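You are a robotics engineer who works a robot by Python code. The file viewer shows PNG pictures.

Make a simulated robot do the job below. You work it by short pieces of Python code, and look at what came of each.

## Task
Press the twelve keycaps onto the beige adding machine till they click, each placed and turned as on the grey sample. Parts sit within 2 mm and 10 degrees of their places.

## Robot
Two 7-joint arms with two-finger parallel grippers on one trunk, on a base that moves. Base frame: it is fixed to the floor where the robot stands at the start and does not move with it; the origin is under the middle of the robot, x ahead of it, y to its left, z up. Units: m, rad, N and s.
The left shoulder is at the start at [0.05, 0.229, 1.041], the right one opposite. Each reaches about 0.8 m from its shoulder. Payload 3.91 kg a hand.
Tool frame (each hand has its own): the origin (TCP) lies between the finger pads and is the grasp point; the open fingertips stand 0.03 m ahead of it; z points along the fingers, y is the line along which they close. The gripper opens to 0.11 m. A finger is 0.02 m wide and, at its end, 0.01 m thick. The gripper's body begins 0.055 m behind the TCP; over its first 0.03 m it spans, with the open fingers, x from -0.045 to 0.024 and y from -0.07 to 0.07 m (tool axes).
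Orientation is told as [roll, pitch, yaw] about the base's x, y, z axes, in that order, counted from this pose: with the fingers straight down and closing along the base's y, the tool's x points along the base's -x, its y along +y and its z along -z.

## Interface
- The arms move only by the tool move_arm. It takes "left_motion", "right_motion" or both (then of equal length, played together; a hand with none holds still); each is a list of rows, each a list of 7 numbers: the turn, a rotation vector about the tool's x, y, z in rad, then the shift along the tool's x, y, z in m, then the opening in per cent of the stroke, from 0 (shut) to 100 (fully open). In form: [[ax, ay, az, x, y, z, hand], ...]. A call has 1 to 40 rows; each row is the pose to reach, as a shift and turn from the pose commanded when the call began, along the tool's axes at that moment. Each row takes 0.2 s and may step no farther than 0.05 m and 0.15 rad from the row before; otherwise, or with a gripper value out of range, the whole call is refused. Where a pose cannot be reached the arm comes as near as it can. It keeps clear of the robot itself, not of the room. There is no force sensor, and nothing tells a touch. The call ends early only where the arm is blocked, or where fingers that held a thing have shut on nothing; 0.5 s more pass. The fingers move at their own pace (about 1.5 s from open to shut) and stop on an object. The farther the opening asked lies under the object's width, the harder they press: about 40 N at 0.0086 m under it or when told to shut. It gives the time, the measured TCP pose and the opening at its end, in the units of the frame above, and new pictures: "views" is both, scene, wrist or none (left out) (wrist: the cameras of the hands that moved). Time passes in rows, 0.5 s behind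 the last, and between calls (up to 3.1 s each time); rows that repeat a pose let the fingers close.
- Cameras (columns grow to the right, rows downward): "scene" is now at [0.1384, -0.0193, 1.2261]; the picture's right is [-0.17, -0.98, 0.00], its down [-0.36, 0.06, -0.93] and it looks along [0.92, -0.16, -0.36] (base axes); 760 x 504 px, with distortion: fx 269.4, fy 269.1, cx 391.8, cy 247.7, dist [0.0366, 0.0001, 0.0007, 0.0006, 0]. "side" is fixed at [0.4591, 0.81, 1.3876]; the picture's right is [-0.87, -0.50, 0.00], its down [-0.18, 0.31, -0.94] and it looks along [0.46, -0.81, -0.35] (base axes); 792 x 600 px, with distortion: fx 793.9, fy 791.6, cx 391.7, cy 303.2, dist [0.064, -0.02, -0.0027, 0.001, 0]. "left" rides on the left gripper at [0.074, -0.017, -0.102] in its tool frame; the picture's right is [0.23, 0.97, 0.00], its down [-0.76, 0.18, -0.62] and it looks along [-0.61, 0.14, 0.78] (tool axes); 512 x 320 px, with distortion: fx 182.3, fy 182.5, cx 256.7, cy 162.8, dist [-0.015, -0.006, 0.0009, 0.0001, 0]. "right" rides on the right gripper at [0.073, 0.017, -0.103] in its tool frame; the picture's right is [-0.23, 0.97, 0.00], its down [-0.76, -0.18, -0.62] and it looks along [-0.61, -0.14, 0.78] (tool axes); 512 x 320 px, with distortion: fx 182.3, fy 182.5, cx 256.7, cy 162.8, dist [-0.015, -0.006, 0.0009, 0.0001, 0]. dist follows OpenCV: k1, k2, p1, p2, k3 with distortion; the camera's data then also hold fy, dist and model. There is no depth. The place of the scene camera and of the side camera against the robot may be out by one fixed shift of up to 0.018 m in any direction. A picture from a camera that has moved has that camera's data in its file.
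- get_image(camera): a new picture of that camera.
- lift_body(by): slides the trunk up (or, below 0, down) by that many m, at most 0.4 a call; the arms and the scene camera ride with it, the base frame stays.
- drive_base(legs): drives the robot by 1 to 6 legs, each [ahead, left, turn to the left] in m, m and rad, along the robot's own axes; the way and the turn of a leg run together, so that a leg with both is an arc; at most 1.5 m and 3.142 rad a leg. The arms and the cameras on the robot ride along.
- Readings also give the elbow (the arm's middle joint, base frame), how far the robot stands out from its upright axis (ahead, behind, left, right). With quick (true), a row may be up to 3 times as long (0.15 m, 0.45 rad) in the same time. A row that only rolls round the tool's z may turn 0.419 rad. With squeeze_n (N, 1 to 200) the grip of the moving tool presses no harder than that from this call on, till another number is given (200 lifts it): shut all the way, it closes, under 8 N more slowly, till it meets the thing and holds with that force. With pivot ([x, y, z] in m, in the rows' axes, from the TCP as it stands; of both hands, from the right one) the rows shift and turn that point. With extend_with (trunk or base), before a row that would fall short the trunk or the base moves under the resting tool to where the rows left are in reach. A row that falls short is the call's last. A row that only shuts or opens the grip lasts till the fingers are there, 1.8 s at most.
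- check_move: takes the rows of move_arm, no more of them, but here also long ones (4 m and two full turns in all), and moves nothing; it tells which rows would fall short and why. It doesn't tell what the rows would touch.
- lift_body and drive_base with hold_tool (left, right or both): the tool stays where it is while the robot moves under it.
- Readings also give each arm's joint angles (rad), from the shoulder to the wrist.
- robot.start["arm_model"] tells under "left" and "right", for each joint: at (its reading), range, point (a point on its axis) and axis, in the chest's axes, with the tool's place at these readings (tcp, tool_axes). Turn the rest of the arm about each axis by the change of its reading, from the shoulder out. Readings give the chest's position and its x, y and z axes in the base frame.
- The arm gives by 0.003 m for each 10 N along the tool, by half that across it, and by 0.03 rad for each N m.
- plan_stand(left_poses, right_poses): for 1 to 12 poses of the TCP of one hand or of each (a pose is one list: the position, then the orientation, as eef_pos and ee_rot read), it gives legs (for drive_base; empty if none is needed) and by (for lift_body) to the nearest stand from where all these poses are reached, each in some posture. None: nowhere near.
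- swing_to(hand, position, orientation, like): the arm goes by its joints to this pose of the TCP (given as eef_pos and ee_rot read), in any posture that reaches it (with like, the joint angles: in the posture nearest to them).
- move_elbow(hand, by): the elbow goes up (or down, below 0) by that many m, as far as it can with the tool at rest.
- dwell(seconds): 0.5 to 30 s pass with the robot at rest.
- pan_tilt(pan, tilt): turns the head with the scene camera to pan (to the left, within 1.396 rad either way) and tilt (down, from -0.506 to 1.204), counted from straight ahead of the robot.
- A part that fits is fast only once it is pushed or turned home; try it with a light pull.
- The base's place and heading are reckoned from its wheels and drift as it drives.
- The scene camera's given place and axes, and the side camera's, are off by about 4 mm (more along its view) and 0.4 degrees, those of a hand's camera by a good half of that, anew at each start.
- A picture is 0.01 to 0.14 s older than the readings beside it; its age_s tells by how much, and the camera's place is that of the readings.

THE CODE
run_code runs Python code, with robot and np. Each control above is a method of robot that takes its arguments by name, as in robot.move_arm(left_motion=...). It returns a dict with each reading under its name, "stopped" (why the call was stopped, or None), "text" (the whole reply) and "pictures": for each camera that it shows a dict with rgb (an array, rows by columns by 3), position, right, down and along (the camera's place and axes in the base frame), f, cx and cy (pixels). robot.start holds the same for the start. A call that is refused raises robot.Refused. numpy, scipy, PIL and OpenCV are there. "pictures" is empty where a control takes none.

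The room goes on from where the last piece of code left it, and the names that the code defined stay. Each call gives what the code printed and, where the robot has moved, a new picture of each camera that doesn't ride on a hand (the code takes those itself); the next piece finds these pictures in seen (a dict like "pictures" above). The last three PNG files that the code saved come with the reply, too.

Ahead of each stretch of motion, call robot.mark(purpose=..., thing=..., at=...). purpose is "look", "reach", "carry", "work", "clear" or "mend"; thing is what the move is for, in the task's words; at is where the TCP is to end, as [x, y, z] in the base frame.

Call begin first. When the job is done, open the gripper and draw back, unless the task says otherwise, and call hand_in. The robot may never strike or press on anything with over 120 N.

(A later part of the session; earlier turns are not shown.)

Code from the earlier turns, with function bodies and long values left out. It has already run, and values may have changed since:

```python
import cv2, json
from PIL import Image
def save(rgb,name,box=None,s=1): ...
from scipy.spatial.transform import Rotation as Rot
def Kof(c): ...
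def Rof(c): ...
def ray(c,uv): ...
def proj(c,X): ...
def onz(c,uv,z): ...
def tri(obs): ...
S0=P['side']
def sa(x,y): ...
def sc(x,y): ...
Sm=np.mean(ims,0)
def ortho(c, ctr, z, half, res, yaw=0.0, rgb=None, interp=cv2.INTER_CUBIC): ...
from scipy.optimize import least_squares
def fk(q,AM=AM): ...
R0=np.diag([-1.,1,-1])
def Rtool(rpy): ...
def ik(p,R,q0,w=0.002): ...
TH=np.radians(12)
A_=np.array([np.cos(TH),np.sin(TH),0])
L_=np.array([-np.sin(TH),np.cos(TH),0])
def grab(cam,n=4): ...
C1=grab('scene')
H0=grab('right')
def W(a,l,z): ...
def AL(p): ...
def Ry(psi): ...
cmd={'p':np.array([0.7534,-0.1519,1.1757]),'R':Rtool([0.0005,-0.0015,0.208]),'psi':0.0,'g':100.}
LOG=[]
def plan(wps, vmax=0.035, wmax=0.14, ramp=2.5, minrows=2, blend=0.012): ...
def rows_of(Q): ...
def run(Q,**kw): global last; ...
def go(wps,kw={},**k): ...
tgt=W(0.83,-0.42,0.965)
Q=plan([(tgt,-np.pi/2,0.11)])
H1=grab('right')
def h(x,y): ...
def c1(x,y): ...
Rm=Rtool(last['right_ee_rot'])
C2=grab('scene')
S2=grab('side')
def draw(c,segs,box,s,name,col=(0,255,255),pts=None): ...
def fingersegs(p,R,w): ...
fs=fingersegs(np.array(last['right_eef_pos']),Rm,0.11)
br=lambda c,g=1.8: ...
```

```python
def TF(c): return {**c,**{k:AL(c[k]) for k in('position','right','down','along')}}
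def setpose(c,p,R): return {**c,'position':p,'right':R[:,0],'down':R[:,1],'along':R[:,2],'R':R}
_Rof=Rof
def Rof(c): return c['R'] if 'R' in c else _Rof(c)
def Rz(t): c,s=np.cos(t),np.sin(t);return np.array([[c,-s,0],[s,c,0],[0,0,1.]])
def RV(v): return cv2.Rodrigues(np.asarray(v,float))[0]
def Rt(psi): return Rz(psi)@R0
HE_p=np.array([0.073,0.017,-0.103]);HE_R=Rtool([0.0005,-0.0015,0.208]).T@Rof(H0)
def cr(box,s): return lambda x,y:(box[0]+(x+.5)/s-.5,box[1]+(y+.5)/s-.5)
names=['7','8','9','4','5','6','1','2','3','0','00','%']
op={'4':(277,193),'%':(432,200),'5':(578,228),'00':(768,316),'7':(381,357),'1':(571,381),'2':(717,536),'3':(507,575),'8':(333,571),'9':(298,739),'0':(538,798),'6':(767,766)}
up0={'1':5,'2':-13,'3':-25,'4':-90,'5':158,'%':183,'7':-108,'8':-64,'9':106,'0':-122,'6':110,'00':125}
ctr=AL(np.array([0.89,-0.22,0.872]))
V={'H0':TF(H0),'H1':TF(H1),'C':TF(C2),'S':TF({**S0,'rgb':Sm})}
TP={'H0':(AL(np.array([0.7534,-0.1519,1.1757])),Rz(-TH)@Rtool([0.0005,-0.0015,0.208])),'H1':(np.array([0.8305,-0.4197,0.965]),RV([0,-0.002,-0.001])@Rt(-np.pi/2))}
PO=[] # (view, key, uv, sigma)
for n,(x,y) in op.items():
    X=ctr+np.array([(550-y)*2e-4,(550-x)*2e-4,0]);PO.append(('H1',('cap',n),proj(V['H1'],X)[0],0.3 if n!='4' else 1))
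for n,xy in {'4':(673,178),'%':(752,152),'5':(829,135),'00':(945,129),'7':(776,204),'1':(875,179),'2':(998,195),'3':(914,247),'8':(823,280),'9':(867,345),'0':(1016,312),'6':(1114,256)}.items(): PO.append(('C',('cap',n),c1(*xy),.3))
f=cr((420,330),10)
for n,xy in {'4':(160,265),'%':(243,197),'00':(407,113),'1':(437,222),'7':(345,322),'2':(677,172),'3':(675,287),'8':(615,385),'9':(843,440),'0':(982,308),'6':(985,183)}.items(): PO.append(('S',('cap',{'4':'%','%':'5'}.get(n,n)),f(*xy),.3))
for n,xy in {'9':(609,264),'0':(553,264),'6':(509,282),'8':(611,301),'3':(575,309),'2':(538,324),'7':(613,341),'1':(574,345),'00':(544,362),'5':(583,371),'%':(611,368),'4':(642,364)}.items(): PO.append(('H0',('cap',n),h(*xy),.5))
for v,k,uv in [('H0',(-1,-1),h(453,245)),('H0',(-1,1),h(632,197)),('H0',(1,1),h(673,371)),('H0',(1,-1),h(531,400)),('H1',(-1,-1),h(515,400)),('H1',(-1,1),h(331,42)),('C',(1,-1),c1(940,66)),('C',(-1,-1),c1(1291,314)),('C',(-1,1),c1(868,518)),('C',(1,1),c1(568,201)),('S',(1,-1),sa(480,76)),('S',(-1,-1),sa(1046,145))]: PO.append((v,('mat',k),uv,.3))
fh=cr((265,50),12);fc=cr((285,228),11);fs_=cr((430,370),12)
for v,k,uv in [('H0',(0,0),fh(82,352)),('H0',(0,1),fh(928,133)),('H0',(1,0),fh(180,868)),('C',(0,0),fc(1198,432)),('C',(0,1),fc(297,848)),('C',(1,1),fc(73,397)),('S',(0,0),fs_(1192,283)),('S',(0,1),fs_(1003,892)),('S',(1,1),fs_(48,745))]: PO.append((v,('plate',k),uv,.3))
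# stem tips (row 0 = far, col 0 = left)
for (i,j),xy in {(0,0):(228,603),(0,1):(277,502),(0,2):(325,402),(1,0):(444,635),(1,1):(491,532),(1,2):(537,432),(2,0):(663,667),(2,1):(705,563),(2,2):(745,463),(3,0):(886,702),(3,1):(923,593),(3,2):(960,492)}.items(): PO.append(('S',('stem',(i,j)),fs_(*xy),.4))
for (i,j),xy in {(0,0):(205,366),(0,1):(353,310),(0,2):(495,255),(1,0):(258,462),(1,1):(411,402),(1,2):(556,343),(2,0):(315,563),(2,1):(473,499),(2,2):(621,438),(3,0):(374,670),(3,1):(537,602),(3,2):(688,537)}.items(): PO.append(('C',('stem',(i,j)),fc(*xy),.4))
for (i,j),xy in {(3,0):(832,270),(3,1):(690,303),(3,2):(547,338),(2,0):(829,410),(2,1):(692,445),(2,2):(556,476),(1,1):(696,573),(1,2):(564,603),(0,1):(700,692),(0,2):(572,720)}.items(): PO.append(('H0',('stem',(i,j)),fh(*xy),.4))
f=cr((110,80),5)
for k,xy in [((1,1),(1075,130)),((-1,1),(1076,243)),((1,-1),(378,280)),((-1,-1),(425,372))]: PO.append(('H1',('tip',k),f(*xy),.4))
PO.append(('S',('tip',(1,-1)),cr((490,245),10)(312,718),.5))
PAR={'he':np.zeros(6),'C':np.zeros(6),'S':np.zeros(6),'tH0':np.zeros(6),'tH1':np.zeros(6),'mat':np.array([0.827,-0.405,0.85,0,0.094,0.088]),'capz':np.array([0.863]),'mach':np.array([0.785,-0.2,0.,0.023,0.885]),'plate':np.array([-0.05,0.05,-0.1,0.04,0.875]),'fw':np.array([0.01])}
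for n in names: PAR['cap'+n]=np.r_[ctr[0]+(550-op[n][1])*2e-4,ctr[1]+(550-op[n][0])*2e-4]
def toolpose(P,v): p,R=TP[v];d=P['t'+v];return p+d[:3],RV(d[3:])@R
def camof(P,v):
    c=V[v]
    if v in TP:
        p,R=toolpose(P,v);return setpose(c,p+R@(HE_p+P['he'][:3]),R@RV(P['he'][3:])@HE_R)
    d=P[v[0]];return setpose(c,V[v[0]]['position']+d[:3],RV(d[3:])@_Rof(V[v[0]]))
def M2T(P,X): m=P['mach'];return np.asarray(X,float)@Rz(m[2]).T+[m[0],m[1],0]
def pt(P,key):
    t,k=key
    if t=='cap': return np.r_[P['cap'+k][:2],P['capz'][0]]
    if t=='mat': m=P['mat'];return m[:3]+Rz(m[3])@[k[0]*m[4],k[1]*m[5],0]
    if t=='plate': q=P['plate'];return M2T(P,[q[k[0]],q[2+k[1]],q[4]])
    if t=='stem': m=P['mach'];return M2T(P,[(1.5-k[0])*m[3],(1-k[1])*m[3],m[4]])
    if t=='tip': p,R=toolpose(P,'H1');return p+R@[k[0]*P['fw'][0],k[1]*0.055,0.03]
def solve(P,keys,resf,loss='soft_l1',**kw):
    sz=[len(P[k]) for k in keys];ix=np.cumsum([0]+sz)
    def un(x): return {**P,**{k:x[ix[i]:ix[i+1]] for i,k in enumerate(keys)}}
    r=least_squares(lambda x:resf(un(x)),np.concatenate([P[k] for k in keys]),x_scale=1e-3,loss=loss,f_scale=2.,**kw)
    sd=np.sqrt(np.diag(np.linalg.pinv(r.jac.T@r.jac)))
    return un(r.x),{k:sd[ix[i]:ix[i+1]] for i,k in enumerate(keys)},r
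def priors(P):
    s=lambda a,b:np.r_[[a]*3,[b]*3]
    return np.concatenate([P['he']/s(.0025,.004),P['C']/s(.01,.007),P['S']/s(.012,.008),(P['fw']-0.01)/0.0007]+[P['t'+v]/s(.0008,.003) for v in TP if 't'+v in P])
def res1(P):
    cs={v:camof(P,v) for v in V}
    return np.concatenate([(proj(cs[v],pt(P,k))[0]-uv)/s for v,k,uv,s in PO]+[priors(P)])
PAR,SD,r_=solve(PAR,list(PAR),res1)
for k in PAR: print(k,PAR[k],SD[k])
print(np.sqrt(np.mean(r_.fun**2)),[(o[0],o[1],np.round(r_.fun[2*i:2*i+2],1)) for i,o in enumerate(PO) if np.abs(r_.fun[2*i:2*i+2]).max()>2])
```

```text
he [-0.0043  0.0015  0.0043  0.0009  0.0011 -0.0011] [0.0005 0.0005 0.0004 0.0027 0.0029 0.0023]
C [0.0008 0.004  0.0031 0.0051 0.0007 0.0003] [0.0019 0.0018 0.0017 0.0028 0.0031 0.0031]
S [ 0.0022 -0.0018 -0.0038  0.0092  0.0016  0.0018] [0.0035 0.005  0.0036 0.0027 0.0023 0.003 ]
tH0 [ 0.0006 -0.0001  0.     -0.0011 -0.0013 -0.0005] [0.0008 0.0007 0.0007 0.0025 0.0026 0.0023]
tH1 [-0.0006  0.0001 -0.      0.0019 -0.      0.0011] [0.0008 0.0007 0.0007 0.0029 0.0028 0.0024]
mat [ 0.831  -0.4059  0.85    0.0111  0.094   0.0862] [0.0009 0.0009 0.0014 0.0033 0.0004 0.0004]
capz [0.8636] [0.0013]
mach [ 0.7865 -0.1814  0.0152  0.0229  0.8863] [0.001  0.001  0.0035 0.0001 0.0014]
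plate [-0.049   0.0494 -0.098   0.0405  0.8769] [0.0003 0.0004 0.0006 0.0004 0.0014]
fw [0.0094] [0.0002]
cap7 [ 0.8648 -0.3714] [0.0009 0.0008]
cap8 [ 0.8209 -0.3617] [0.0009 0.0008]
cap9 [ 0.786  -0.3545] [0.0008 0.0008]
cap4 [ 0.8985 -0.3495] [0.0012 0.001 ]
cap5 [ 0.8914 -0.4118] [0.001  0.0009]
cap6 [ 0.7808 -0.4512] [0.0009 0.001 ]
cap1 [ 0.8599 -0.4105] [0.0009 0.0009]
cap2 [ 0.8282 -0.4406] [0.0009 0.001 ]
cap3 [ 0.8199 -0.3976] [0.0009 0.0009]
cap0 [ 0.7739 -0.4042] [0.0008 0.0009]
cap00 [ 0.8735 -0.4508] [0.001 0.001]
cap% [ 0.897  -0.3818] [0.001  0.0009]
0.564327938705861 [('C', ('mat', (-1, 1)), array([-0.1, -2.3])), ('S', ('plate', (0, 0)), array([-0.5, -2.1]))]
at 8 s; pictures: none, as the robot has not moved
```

```python
from scipy.special import ndtr
SQ=np.array([[1,1],[-1,1],[-1,-1],[1,-1.]])
def frustum(top,R,t,b,hh):
    T=top+np.c_[SQ*t/2,np.zeros(4)]@R.T;B=top+np.c_[SQ*b/2,-hh*np.ones(4)]@R.T
    return [T]+[np.array([T[i],B[i],B[(i+1)%4],T[(i+1)%4]]) for i in range(4)]
def sdists(poly,G):
    a=poly;b=np.roll(poly,-1,0);e=b-a;n=np.c_[-e[:,1],e[:,0]]/np.maximum(np.linalg.norm(e,axis=1),1e-9)[:,None]
    if np.sum(a[:,0]*b[:,1]-a[:,1]*b[:,0])<0:n=-n
    return G@n.T-np.sum(a*n,1)
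def cover(poly,G,sig):
    c=ndtr(sdists(poly,G)/sig)
    return np.maximum(c[:,0]+c[:,2]-1,0)*np.maximum(c[:,1]+c[:,3]-1,0)
def vis(c,F): return np.cross(F[1]-F[0],F[2]-F[1])@(c['position']-F[0])>0
def hull(uv): return cv2.convexHull(uv.astype(np.float32))[:,0].astype(float)
def cap_pixels(c,top,R,dims,marg=2.5,excl=(),glyph=True):
    F=frustum(top,R,*dims);uv=proj(c,np.concatenate(F));Hh,Ww=c['rgb'].shape[:2]
    lo=np.maximum(np.floor(uv.min(0)-marg-1),1).astype(int);hi=np.minimum(np.ceil(uv.max(0)+marg+1),[Ww-2,Hh-2]).astype(int)
    if (hi<=lo).any(): return np.zeros((0,2))
    y,x=np.mgrid[lo[1]:hi[1]+1,lo[0]:hi[0]+1];G=np.c_[x.ravel(),y.ravel()].astype(float)
    m=sdists(hull(uv),G).min(1)>-marg
    if glyph:
        gq=proj(c,top+np.array([[.0062,.0048,0],[-.0062,.0048,0],[-.0062,-.0048,0],[.0062,-.0048,0]])@R.T)
        m&=sdists(gq,G).min(1)<-0.5
    for e in excl: m&=sdists(e,G).min(1)<-1.2
    return G[m]
def cap_res(c,G,top,R,dims,sig,ch=(1,0,0),ret=False):
    F=frustum(top,R,*dims);I=c['rgb'][G[:,1].astype(int),G[:,0].astype(int)]@np.array(ch,float)
    U=proj(c,np.concatenate(F)).reshape(5,4,2);B=[];tot=0;cols=[]
    for i,f in enumerate(F):
        cv=cover(U[i],G,sig) if vis(c,f) else np.zeros(len(G))
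        B.append(cv);tot=tot+cv
    bg=1-tot;g=(G-G.mean(0))/10
    A=np.stack(B+[bg,bg*g[:,0],bg*g[:,1]],1)
    reg=np.zeros((4,8));reg[:,0]=-0.55;reg[range(4),range(1,5)]=1;reg*=0.7
    x=np.linalg.lstsq(np.r_[A,reg],np.r_[I,np.zeros(4)],rcond=None)[0]
    if ret: return x,A@x,I
    return np.r_[A@x-I,reg@x]/6
for n in names: PAR['cap'+n]=np.r_[PAR['cap'+n][:2],np.radians(up0[n])]
PAR['dims']=np.array([0.016,0.0195,0.0135]);PAR['sigH']=np.array([0.5])
cH=camof(PAR,'H1')
for it in range(2):
    GG={n:cap_pixels(cH,pt(PAR,('cap',n)),Rz(PAR['cap'+n][2]),PAR['dims']) for n in names}
    rf=lambda P,n:cap_res(cH,GG[n],pt(P,('cap',n)),Rz(P['cap'+n][2]),P['dims'],P['sigH'][0])
    for n in names: PAR,_,r_=solve(PAR,['cap'+n],lambda P:rf(P,n))
    PAR,sd,r_=solve(PAR,['dims','sigH'],lambda P:np.concatenate([rf(P,n) for n in names]))
    print(PAR['dims'],PAR['sigH'],sd,np.std(r_.fun))
for n in names: print(n,PAR['cap'+n][:2],np.degrees(PAR['cap'+n][2]).round(1))
def fsegs(c,F): return [(f[i],f[(i+1)%4]) for f in F if vis(c,f) for i in range(4)]
def capsegs(c,P,ns): return sum([fsegs(c,frustum(pt(P,('cap',n)),Rz(P['cap'+n][2]),*P['dims'])) for n in ns],[])
draw(cH,capsegs(cH,PAR,names),(170,0,335,150),8,'a.png')
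cS=camof(PAR,'S');draw(cS,capsegs(cS,PAR,names),(420,330,540,395),11,'b.png');
tiles=[ortho(cH,PAR['cap'+n][:2],PAR['capz'][0],0.012,0.0001,PAR['cap'+n][2]) for n in names]
save(np.vstack([np.hstack(tiles[i*3:i*3+3]) for i in range(4)]),'c.png')
```

```text
[0.0156 0.0183 0.0101] [0.4633] {'dims': array([0.    , 0.    , 0.0001]), 'sigH': array([0.0051])} 1.1202802563752696
[0.0156 0.0182 0.0106] [0.4701] {'dims': array([0.    , 0.    , 0.0001]), 'sigH': array([0.005])} 1.0972960292506273
7 [ 0.8648 -0.3714] -108.0
8 [ 0.8208 -0.3615] -62.7
9 [ 0.786  -0.3542] 107.0
4 [ 0.8986 -0.3497] -89.1
5 [ 0.8909 -0.4116] 160.9
6 [ 0.7811 -0.4504] 109.0
1 [ 0.8598 -0.4101] 6.6
2 [ 0.8282 -0.4401] -17.6
3 [ 0.82   -0.3977] -25.4
0 [ 0.7742 -0.4038] -119.7
00 [ 0.8727 -0.4504] 124.2
% [ 0.897  -0.3822] 183.8
at 8 s; pictures: a.png, b.png, c.png
```

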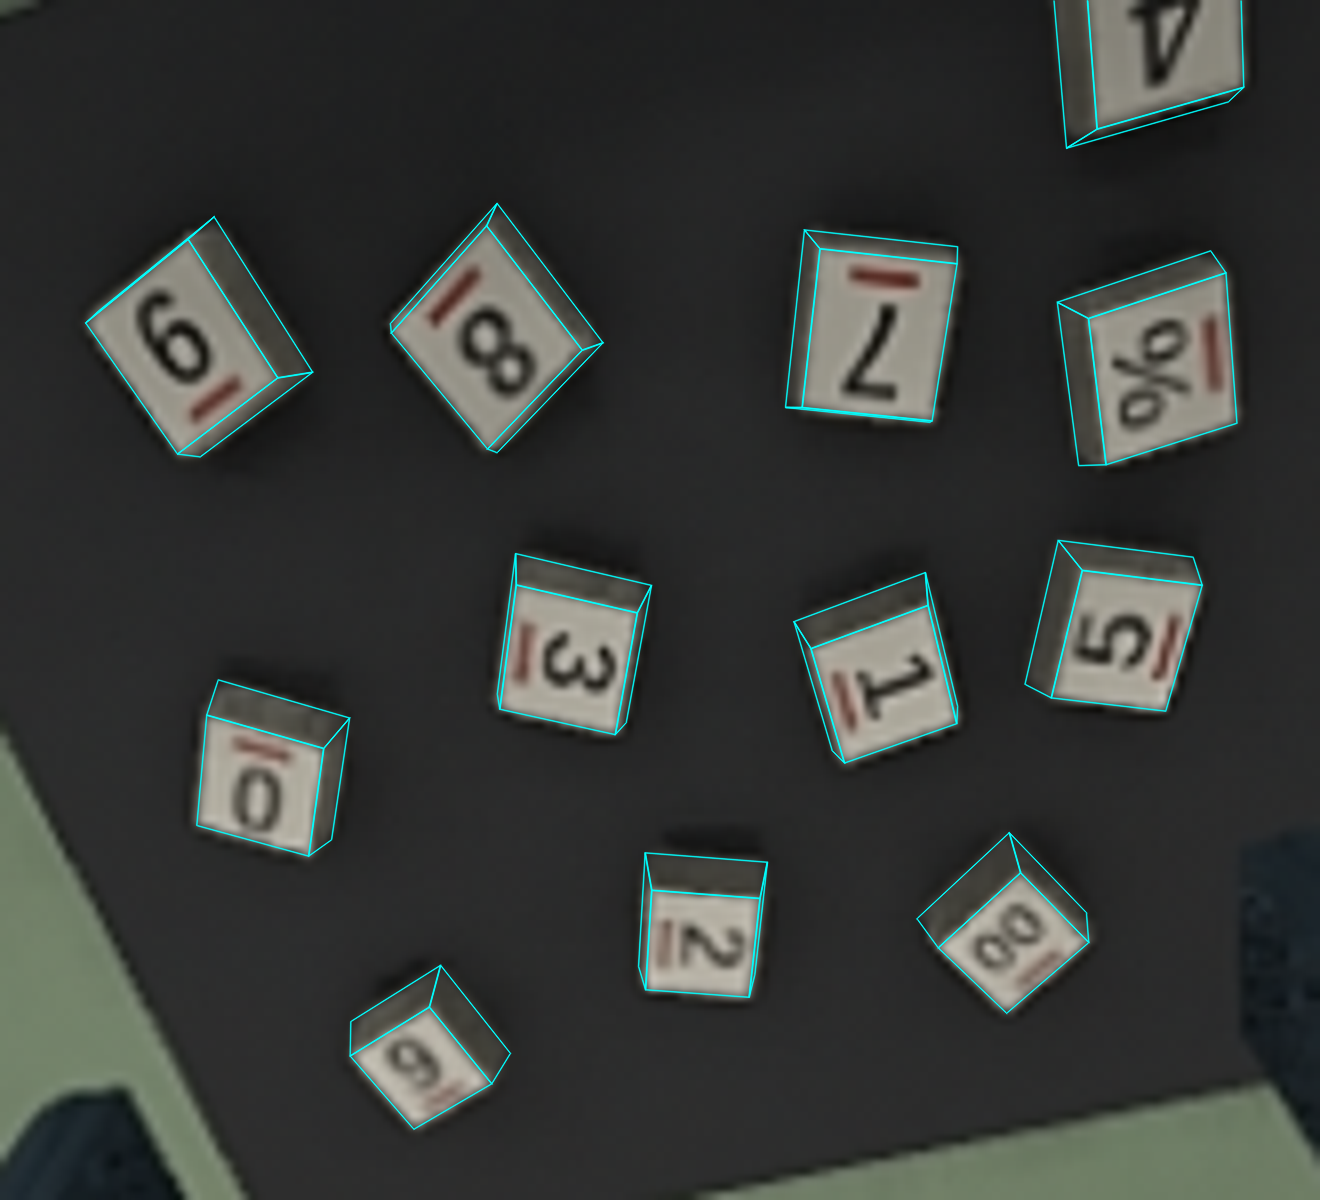

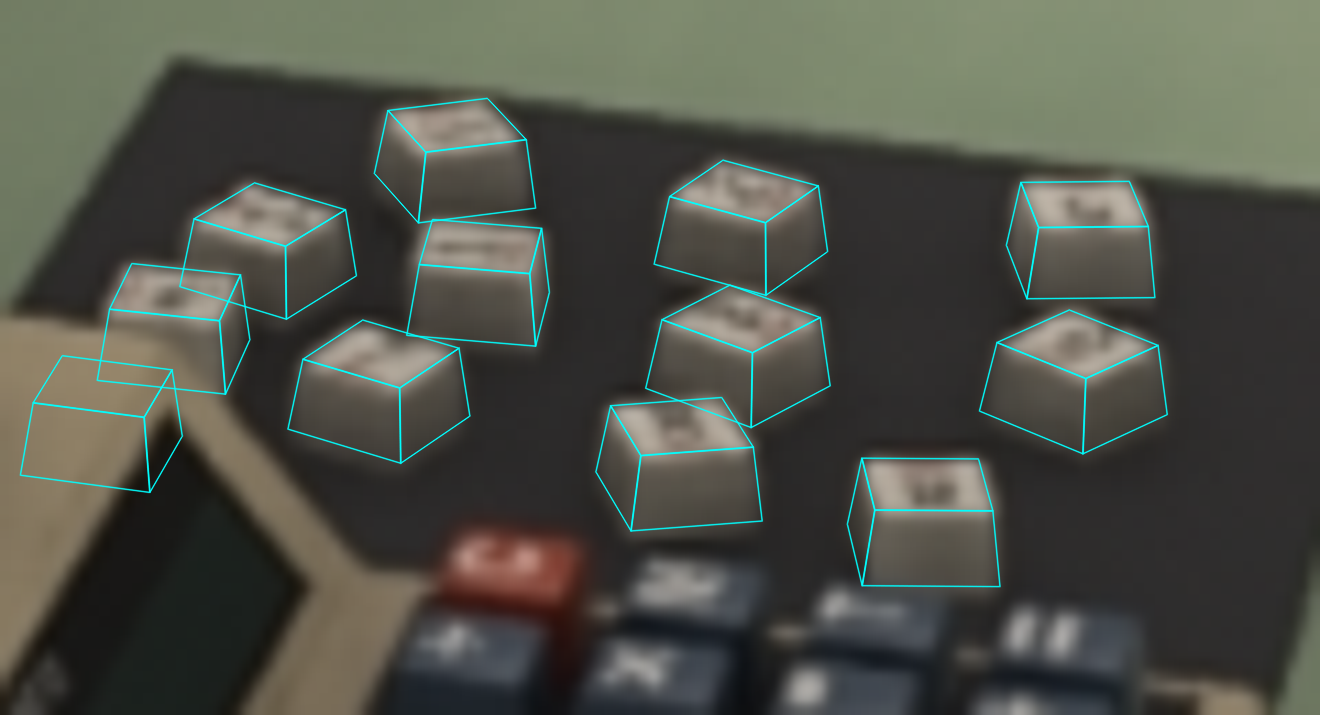

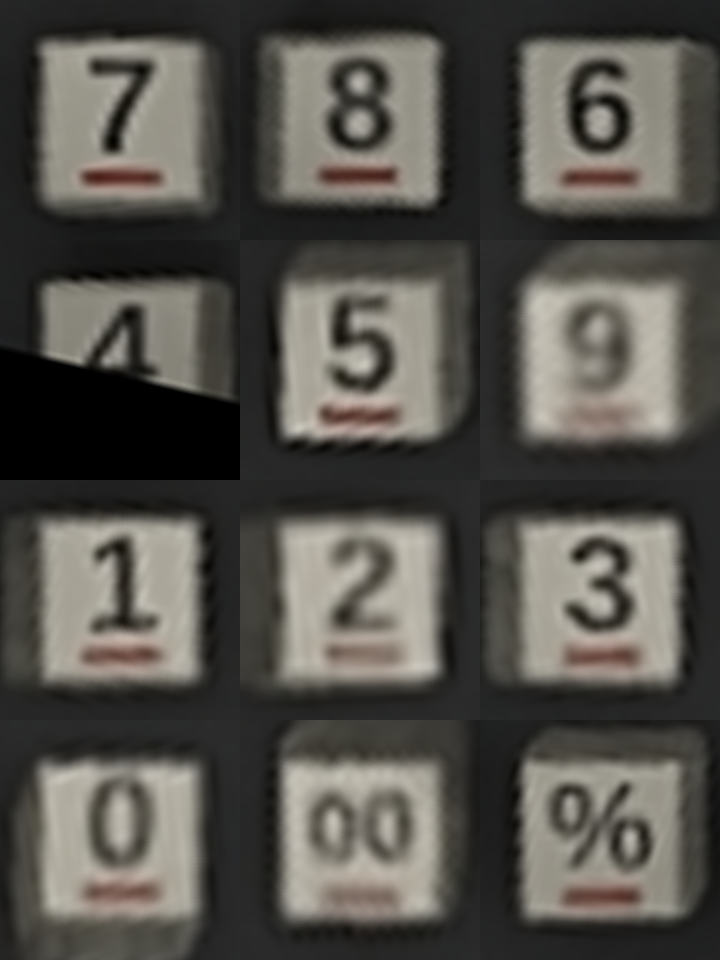

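```python
PAR['cap6'],PAR['cap9']=PAR['cap9'],PAR['cap6']
PO=[(v,(k[0],{'6':'9','9':'6'}.get(k[1],k[1])) if k[0]=='cap' else k,uv,s) for v,k,uv,s in PO]
def stack(top,R,rings):
    Rg=[top+np.c_[SQ*w/2,-d*np.ones(4)]@R.T for w,d in rings]
    F=[Rg[0]]
    for T,B in zip(Rg[:-1],Rg[1:]): F+=[np.array([T[i],B[i],B[(i+1)%4],T[(i+1)%4]]) for i in range(4)]
    return np.array(F)
def capF(P,top,R): d=P['dims'];return stack(top,R,[(d[0],0),(d[1],d[2]),(d[1],d[3])])
def rect(a0,a1,l0,l1,z): return np.array([[a1,l1,z],[a0,l1,z],[a0,l0,z],[a1,l0,z]])
GL=np.array([[.0062,.005,0],[-.0062,.005,0],[-.0062,-.005,0],[.0062,-.005,0]])
def slot(P,n,z=None):
    i,j=divmod(names.index(n),3);m=P['mach'];return M2T(P,[(1.5-i)*m[3],(1-j)*m[3],P['plate'][4]+P['blue'][1] if z is None else z])
def mach_objs(P,seated=()):
    m=P['mach'];R=Rz(m[2]);zp=P['plate'][4];s=P['stem'];O=[];gl=[]
    for n in names:
        O.append((1,'hous',stack(slot(P,n,zp+s[4]),R,[(s[3],0),(s[3],s[4])])))
        if n in seated:
            d=P.get('seat'+n,np.zeros(4));top=slot(P,n)+d[:3];Rn=Rz(m[2]+d[3])
            O.append((2,'cap'+n,capF(P,top,Rn)));gl.append(top+GL@Rn.T)
        else: O.append((2,'stem',stack(slot(P,n,zp+s[5]),R,[(s[0],0),(s[1],s[2]),(s[1],s[5]-s[4])])))
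    for i in range(4):
        for j in range(2):
            top=M2T(P,[(1.5-i)*m[3],P['blue'][0]-j*m[3],zp+P['blue'][1]])
            O.append((2,'red' if (i,j)==(0,1) else 'blue',capF(P,top,R)));gl.append(top+np.array([[.0065,.005,0],[-.003,.005,0],[-.003,-.005,0],[.0065,-.005,0]])@R.T)
    q=P['plate'];O.append((0,'plate',M2T(P,rect(*q))[None]))
    return O,gl
def normals(F):
    a=F[:,1]-F[:,0];b=F[:,2]-F[:,1];return np.cross(a,b)
def render(c,O,box,sig):
    x0,y0,x1,y1=box;keys={};lay=[]
    O=sorted(O,key=lambda o:(-o[0],np.linalg.norm(o[2][0].mean(0)[:2]-c['position'][:2])))
    Tr=np.ones((y1-y0,x1-x0))
    allF=np.concatenate([o[2] for o in O]);UU=proj(c,allF.reshape(-1,3)).reshape(-1,4,2);VV=np.einsum('ij,ij->i',normals(allF),c['position']-allF[:,0])>0
    b=np.roll(UU,-1,1);e=b-UU;N=np.stack([-e[...,1],e[...,0]],-1)/np.maximum(np.linalg.norm(e,axis=2),1e-9)[...,None]
    N*=np.sign(np.sum(UU[...,0]*b[...,1]-UU[...,1]*b[...,0],1))[:,None,None];D=np.sum(UU*N,2);k=0
    for lv,key,F in O:
        ix=np.arange(k,k+len(F));k+=len(F)
        for i in range(len(F)): keys.setdefault((key,i),len(keys))
        u=UU[ix].reshape(-1,2);lo=np.maximum(np.floor(u.min(0)-3),[x0,y0]).astype(int);hi=np.minimum(np.ceil(u.max(0)+4),[x1,y1]).astype(int)
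        if (hi<=lo).any(): continue
        iv=ix[VV[ix]];xs=np.arange(lo[0],hi[0]);ys=np.arange(lo[1],hi[1])
        cc=ndtr((N[iv,:,0,None,None]*xs+N[iv,:,1,None,None]*ys[:,None]-D[iv,:,None,None])/sig)
        cv=np.maximum(cc[:,0]+cc[:,2]-1,0)*np.maximum(cc[:,1]+cc[:,3]-1,0)
        tot=cv.sum(0);cv/=np.maximum(tot,1);sl=np.s_[lo[1]-y0:hi[1]-y0,lo[0]-x0:hi[0]-x0]
        for a,i in zip(cv*Tr[sl],iv-ix[0]): lay.append((keys[(key,i)],sl,a))
        Tr[sl]*=1-np.minimum(tot,1)
    used={k:i for i,k in enumerate(sorted({l[0] for l in lay}))}
    B=np.zeros((len(used)+1,)+Tr.shape)
    for k,sl,a in lay: B[used[k]][sl]+=a
    B[-1]=Tr
    return B
def mkmask(c,inc,exc,mi=0,me=0.7):
    Hh,Ww=c['rgb'].shape[:2];uv=np.concatenate(inc)
    lo=np.maximum(np.floor(uv.min(0)-mi-1),1).astype(int);hi=np.minimum(np.ceil(uv.max(0)+mi+2),[Ww-1,Hh-1]).astype(int)
    y,x=np.mgrid[lo[1]:hi[1],lo[0]:hi[0]];G=np.c_[x.ravel(),y.ravel()].astype(float);m=np.zeros(len(G),bool)
    for p in inc: m|=sdists(hull(p),G).min(1)>-mi
    for p in exc: m&=sdists(hull(p),G).min(1)<-me
    return (lo[0],lo[1],hi[0],hi[1]),m.reshape(x.shape)
LUM=np.array([.5,.4,.1])
def pres(c,O,mk,sig,ret=False,gain=None):
    box,m=mk;B=render(c,O,box,sig);I=c['rgb'][box[1]:box[3],box[0]:box[2]]@LUM
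    if gain is not None: I=I/gain
    A=B[:,m];x=np.linalg.solve(A@A.T+0.05*np.eye(len(A)),A@I[m]+0.05*60)
    if ret: return np.tensordot(x,B,1),I
    return (x@A-I[m])/6
def show(c,O,mk,sig,name,s=6,gain=None):
    M,I=pres(c,O,mk,sig,True,gain);im=np.clip(np.hstack([I*1.3,M*1.3,np.where(mk[1],128+3*(I-M),0)]),0,255).astype(np.uint8)
    im=cv2.resize(im,None,fx=s,fy=s,interpolation=cv2.INTER_NEAREST)
    if name: Image.fromarray(im).save(name)
    return im
PAR.update(dims=np.array([0.0156,0.0182,0.007,0.012]),stem=np.array([0.003,0.0055,0.002,0.014,0.0025,0.0105]),blue=np.array([-0.0575,0.0175]),sigS=np.array([0.7]),sigC=np.array([0.6]))
def loose_objs(P,ns): return [(2,'cap'+n,capF(P,pt(P,('cap',n)),Rz(P['cap'+n][2]))) for n in ns],[pt(P,('cap',n))+GL@Rz(P['cap'+n][2]).T for n in ns]
def mach_mask(P,c,seated=(),exc=()):
    O,gl=mach_objs(P,seated);q=P['plate']
    return mkmask(c,[proj(c,M2T(P,rect(q[0]-.003,q[1]+.003,q[2]-.003,q[3]+.003,q[4])))],[proj(c,g) for g in gl]+list(exc))
import time;t0=time.time()
cs={v:camof(PAR,v) for v in V}
vis_={'H1':names,'S':['7','8','9','5','6','1','2','3','0','00'],'C':['7','8','9','6','1','2','3','0','00']}
ML={v:mkmask(cs[v],[proj(cs[v],o[2].reshape(-1,3)) for o in loose_objs(PAR,ns)[0]],[proj(cs[v],g) for g in loose_objs(PAR,ns)[1]],2,0.3) for v,ns in vis_.items()}
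PAR,sd,r_=solve(PAR,['dims','sigS','sigC','sigH'],lambda P:np.concatenate([pres(cs[v],loose_objs(P,names)[0],ML[v],P['sig'+v[0]][0]) for v in ML]),max_nfev=15)
print({k:PAR[k] for k in sd},time.time()-t0)
MM={v:mach_mask(PAR,cs[v]) for v in 'SC'}
PAR,sd,r_=solve(PAR,['stem','blue','plate','mach'],lambda P:np.concatenate([pres(cs[v],mach_objs(P)[0],MM[v],P['sig'+v][0]) for v in MM]+[[(P['mach'][4]-0.8863)*1e3]]),max_nfev=15)
print({k:PAR[k] for k in sd},sd,time.time()-t0)
show(cs['S'],loose_objs(PAR,names)[0],ML['S'],PAR['sigS'][0],'a.png',5)
show(cs['S'],mach_objs(PAR)[0],MM['S'],PAR['sigS'][0],'b.png',5);show(cs['C'],mach_objs(PAR)[0],MM['C'],PAR['sigC'][0],'c.png',5);
```

```text
{'dims': array([0.0156, 0.0175, 0.0011, 0.0117]), 'sigS': array([0.5885]), 'sigC': array([0.4596]), 'sigH': array([0.5079])} 1.9562878608703613
{'stem': array([0.0037, 0.0054, 0.0014, 0.0135, 0.0026, 0.0091]), 'blue': array([-0.057 ,  0.0143]), 'plate': array([-0.0491,  0.049 , -0.0989,  0.0403,  0.8768]), 'mach': array([ 0.7868, -0.1813,  0.0109,  0.0229,  0.8863])} {'stem': array([0.0001, 0.0001, 0.0001, 0.0001, 0.0001, 0.    ]), 'blue': array([0.0001, 0.0001]), 'plate': array([0., 0., 0., 0., 0.]), 'mach': array([0.    , 0.    , 0.0002, 0.    , 0.001 ])} 6.469561576843262
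at 8 s; pictures: a.png, b.png, c.png
```

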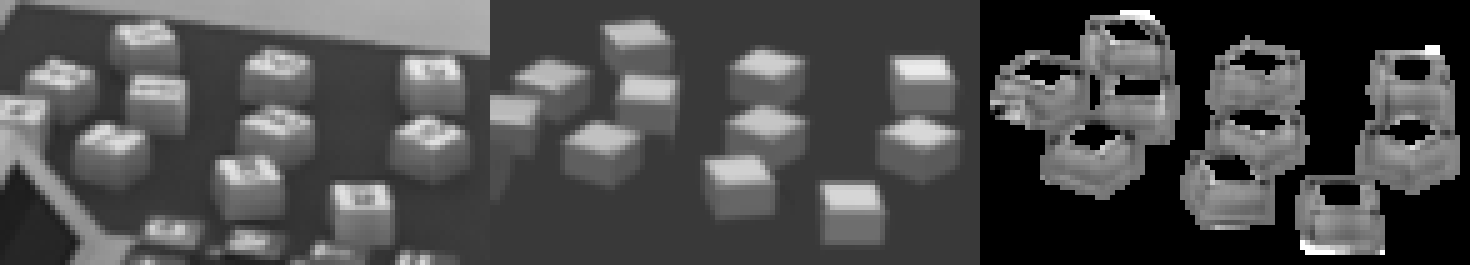

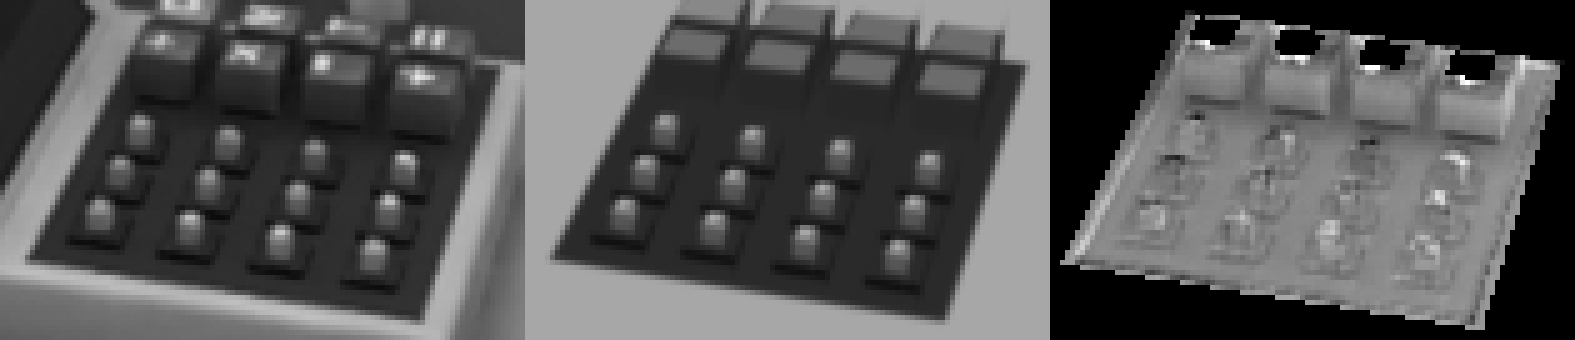

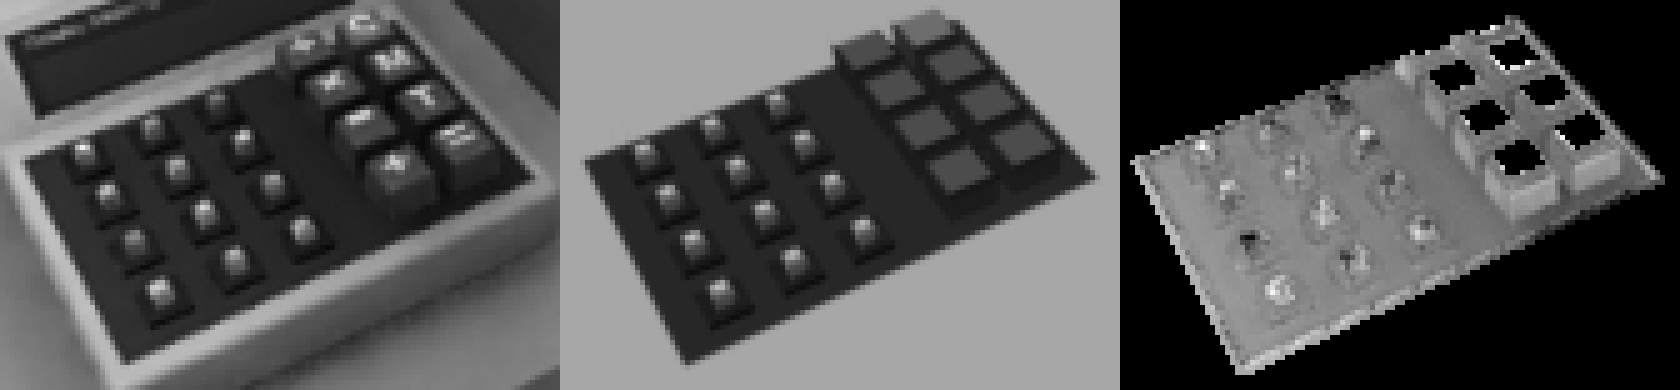

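```python
from functools import lru_cache
PAR['dims']=np.array([0.0155,0.018,0.005,0.012])
def polyd(A,B):
    def sep(A,B): return max((-sdists(A,B)).min(0))
    if max(sep(A,B),sep(B,A))<=0: return max(sep(A,B),sep(B,A))
    def pd(A,B):
        a=A[:,None];e=(np.roll(A,-1,0)-A)[:,None];t=np.clip(((B-a)*e).sum(2)/(e*e).sum(2),0,1);return np.linalg.norm(a+t[...,None]*e-B,axis=2).min()
    return min(pd(A,B),pd(B,A))
def clear(n,psi,m,op=0.026):
    c=PAR['cap'+n];R=Rz(c[2]+psi)[:2,:2];d=PAR['cap'+m];B=d[:2]+SQ*0.009@Rz(d[2])[:2,:2].T
    return min(polyd(c[:2]+rect(-.01,.01,s*op/2,s*(op/2+.01),0)[:,:2]@R.T,B) for s in(1,-1))
PS=[0,-90,-180,-270]
CL={(n,p,m):clear(n,np.radians(p),m) for n in names for p in PS for m in names if m!=n}
def pickpsi(n,p):
    v=(np.degrees(PAR['cap'+n][2])+p)%360-360
    return v if -310<v<-5 else None
@lru_cache(None)
def best(done,lastp):
    if len(done)==12: return 0,()
    b=(1e9,())
    for n in names:
        if n in done: continue
        i,j=divmod(names.index(n),3)
        for p in PS:
            if not done and (p!=-90 or n not in '123'): continue
            v=pickpsi(n,p)
            if v is None: continue
            cl=min([CL[n,p,m] for m in names if m!=n and m not in done]+[.02])
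            if cl<0.003: continue
            nb=[(i,j-1),(i,j+1)] if p%180==0 else [(i-1,j),(i+1,j)]
            k=sum(0<=a<4 and 0<=c<3 and names[a*3+c] in done for a,c in nb)
            c=max(abs(v-lastp),60)/8+(60 if k else 0)+{0:2,-90:0,-180:1,-270:3}[p]+max(0,0.006-cl)*1000
            rest=best(done|frozenset([n]),p)
            if c+rest[0]<b[0]: b=(c+rest[0],((n,p,round(v),round(cl*1e3,1),k),)+rest[1])
    return b
c,ORDER=best(frozenset(),-90);print(c);[print(o) for o in ORDER];
```

```text
227.10744287281776
('3', -90, -115, np.float64(5.9), 0)
('9', -180, -71, np.float64(12.3), 0)
('1', -180, -173, np.float64(4.3), 0)
('7', -90, -198, np.float64(8.2), 0)
('8', -90, -153, np.float64(8.1), 0)
('2', -90, -108, np.float64(10.0), 0)
('4', 0, -89, np.float64(14.0), 0)
('6', -180, -73, 20.0, 0)
('5', -270, -109, np.float64(9.1), 2)
('0', -180, -300, 20.0, 0)
('%', 0, -176, 20.0, 0)
('00', -180, -56, 20.0, 2)
at 8 s; pictures: none, as the robot has not moved
```

```python
def Wv(x): return W(*x)
def handmask(c,p,R,w):
    E=[]
    for s in(1,-1):
        E.append(proj(c,p+np.array([[x,s*y,z] for x in(-.01,.01) for y in(w/2,w/2+.0115) for z in(.03,.0)])@R.T))
        E.append(proj(c,p+np.array([[x,s*y,z] for x in(-.0105,.0115) for y in(w/2,w/2+.018) for z in(.011,-.045)])@R.T))
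    E.append(np.array([[75,260],[110,205],[400,165],[450,210],[512,320],[40,320.]]))
    return E
NV=[1]
def snap(fixed=False):
    NV[0]+=1;v='H%d'%NV[0];V[v]=TF(grab('right'));V[v]['w']=last['right_gripper_width']
    pm=AL(np.array(last['right_eef_pos']));Rm=Rz(-TH)@Rtool(last['right_ee_rot'])
    Rc=Rof(V[v])@HE_R.T;pc=V[v]['position']-Rc@HE_p
    V[v].update(cmd=AL(cmd['p']),psi=cmd['psi'],pm=pm,pc=pc)
    TP[v]=((pm+pc)/2,Rot.from_matrix([Rm,Rc]).mean().as_matrix());PAR['t'+v]=np.zeros(6)
    if fixed:
        V['S%d'%NV[0]]=TF(grab('side'));V['C%d'%NV[0]]=TF(grab('scene'))
    return v
def report(P,v):
    p,R=toolpose(P,v);c=V[v]
    print(v,'seen-cmd mm',np.round((p-c['cmd'])*1e3,2),'rot mrad',np.round(Rot.from_matrix(R@Rt(c['psi']).T).as_rotvec()*1e3,1),'| read-cmd',np.round((c['pm']-c['cmd'])*1e3,1),np.round((c['pc']-c['cmd'])*1e3,1))
loose=list(names);seated=[]
def fit_mat(v,ns):
    global PAR
    for sig,mi in[(1.5,4),(0.5,2.5)]:
        c=camof(PAR,v);O,gl=loose_objs(PAR,ns)
        mk=mkmask(c,[proj(c,o[2].reshape(-1,3)) for o in O],([proj(c,g) for g in gl] if sig<1 else [])+handmask(c,*toolpose(PAR,v),V[v]['w']),mi)
        PAR,sd,r_=solve(PAR,['t'+v],lambda P:np.r_[pres(camof(P,v),O,mk,sig)/3,P['t'+v]/np.r_[[.003]*3,[.002]*3]],max_nfev=20)
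    report(PAR,v);return O,mk
n='3';cp=PAR['cap'+n];psi=cp[2]-np.pi/2
tgt=W(cp[0],cp[1],PAR['capz'][0]+0.04)
robot.mark(purpose='reach',thing='keycap 3',at=W(cp[0],cp[1],PAR['capz'][0]+0.024).tolist())
go([(tgt+[0,0,0.012],psi,0.026),(tgt,psi,0.026)],vmax=0.014,minrows=7)
v=snap(True);O,mk=fit_mat(v,loose)
c=camof(PAR,v);p,R=toolpose(PAR,v);fs=fingersegs(p,R,V[v]['w'])
draw(br(c,1.5),fs+sum([fsegs(c,o[2]) for o in O],[]),(150,0,370,200),6,'a.png')
draw(br(camof(PAR,'S'+v[1:]),1.5),fs,(450,320,530,385),12,'b.png');draw(br(camof(PAR,'C'+v[1:]),1.5),fs,(385,190,465,255),12,'c.png');
```

```text
rows 7 stop None t 10.0 cmdAL [ 0.82   -0.3977  0.9036] err mm [ 1.6  1.6 -0.5] rot mrad [-4.   0.8 -1.4] w 0.0262 q [-0.66, 2.374, 0.428, 1.742, -0.983, 1.14, -0.653] chest 1.0411
H2 seen-cmd mm [0.4  0.71 0.95] rot mrad [-3.5  1.  -2.6] | read-cmd [ 1.6  1.6 -0.5] [ 0.5 -0.1 -0.5]
at 10 s; pictures: scene, side, a.png, b.png, c.png
```

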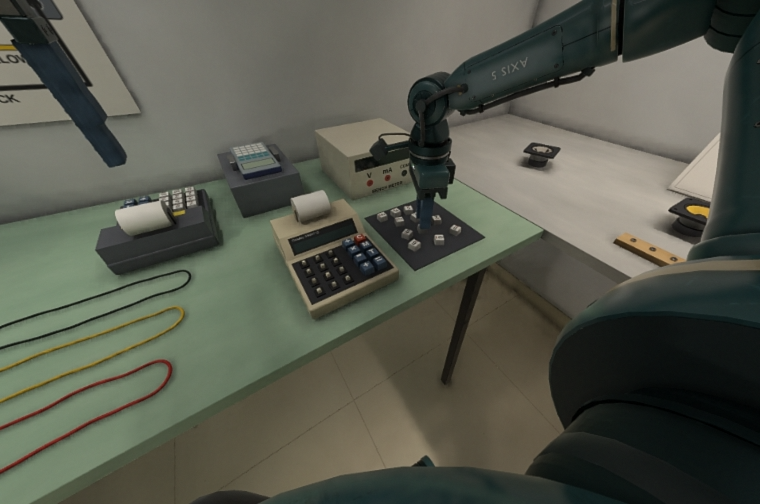

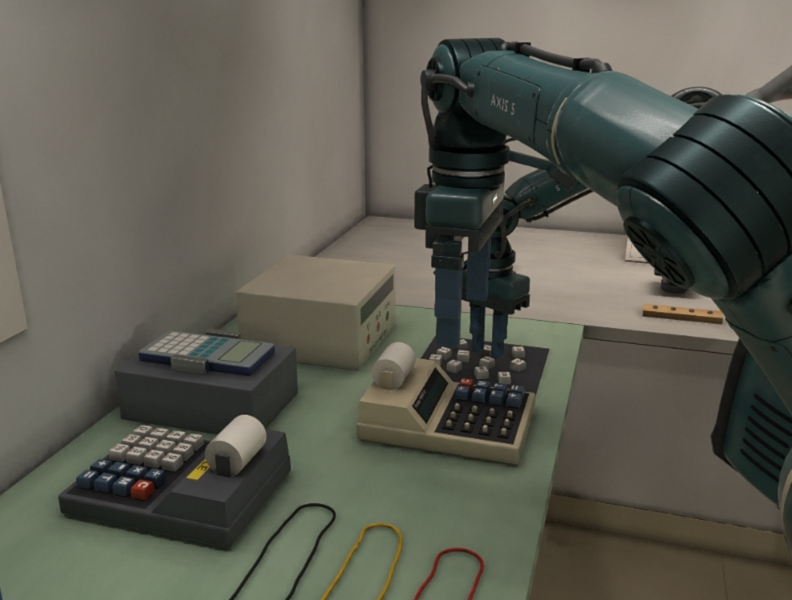

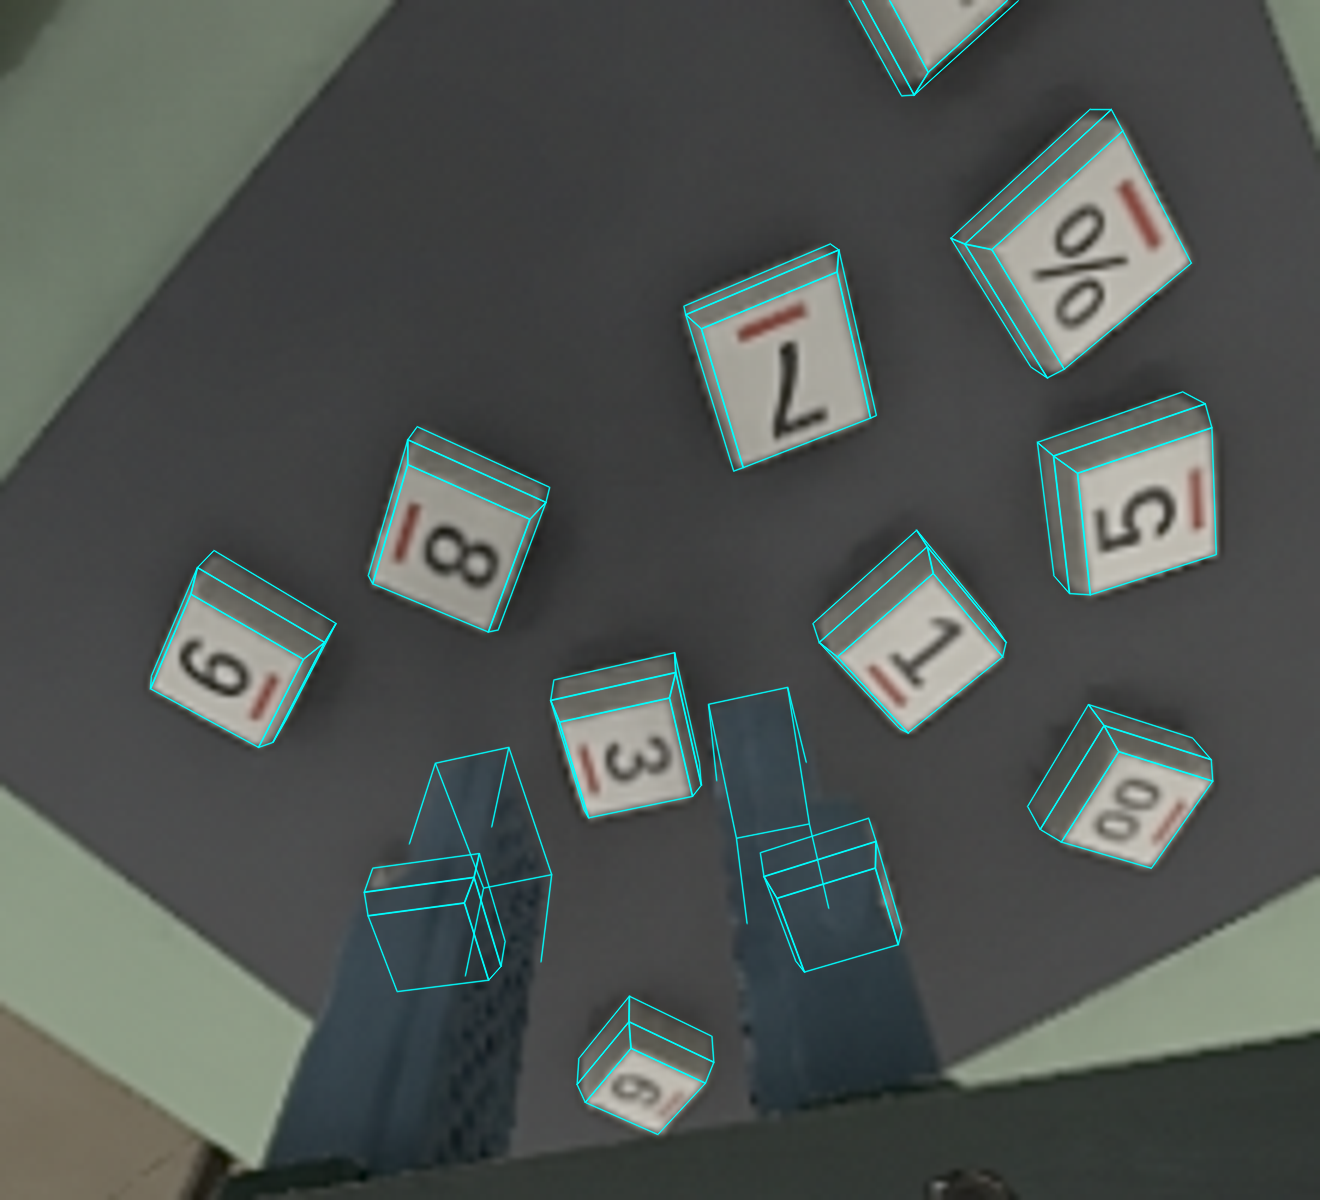

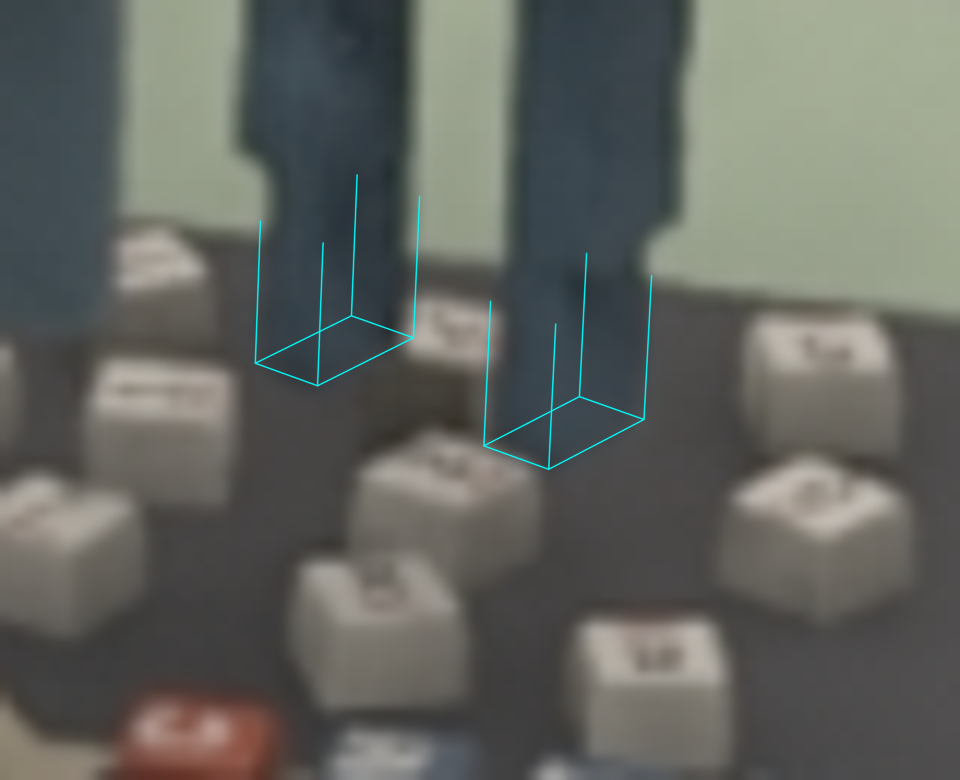

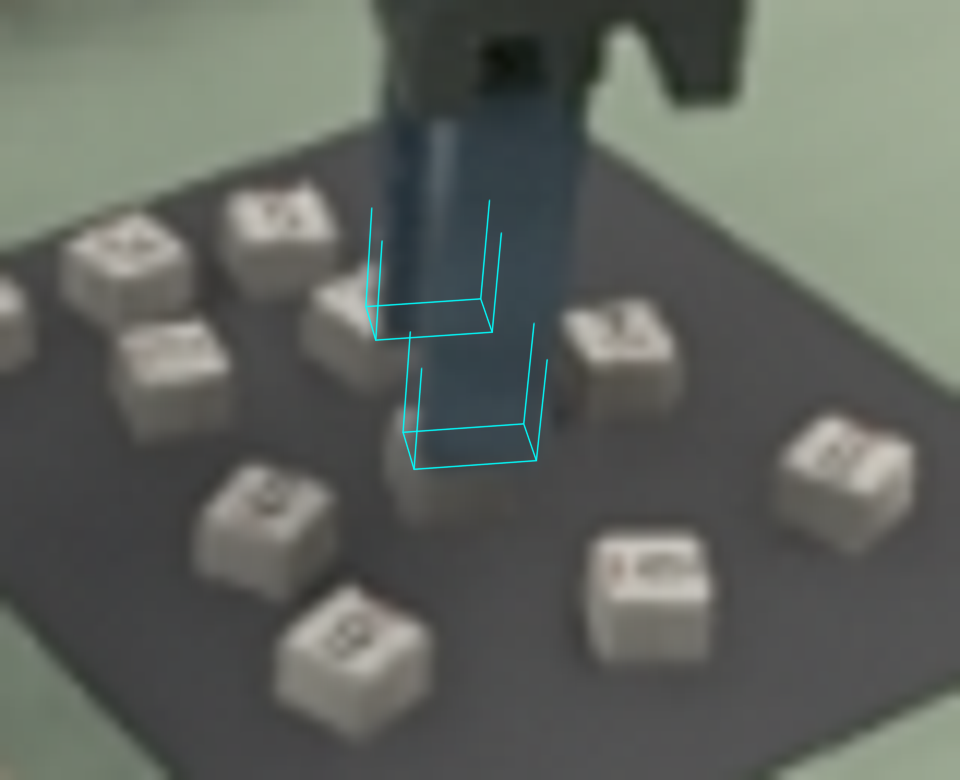

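```python
def stretch(c,lo=10,hi=70): return {**c,'rgb':(c['rgb']-lo)/(hi-lo)*255}
def toolcam(P,v): return setpose(V[v],HE_p+P['he'][:3],RV(P['he'][3:])@HE_R)
I3=np.eye(3);Z3=np.zeros(3)
draw(stretch(toolcam(PAR,'H2'),10,60),[],(195,105,310,195),11,'a.png')
a=draw(stretch(toolcam(PAR,'H0'),10,120),[],(135,125,205,210),9,None);b=draw(stretch(toolcam(PAR,'H0'),10,120),[],(315,95,385,180),9,None)
Image.fromarray(np.hstack([a,b])).save('b.png')
a=draw(stretch(toolcam(PAR,'H1'),10,120),[],(135,125,205,210),9,None);b=draw(stretch({**toolcam(PAR,'H0'),'rgb':robot.start['pictures']['right']['rgb'].astype(float)},10,120),[],(315,95,385,180),9,None)
Image.fromarray(np.hstack([a,b])).save('c.png')
```

```text
at 10 s; pictures: a.png, b.png, c.png
```

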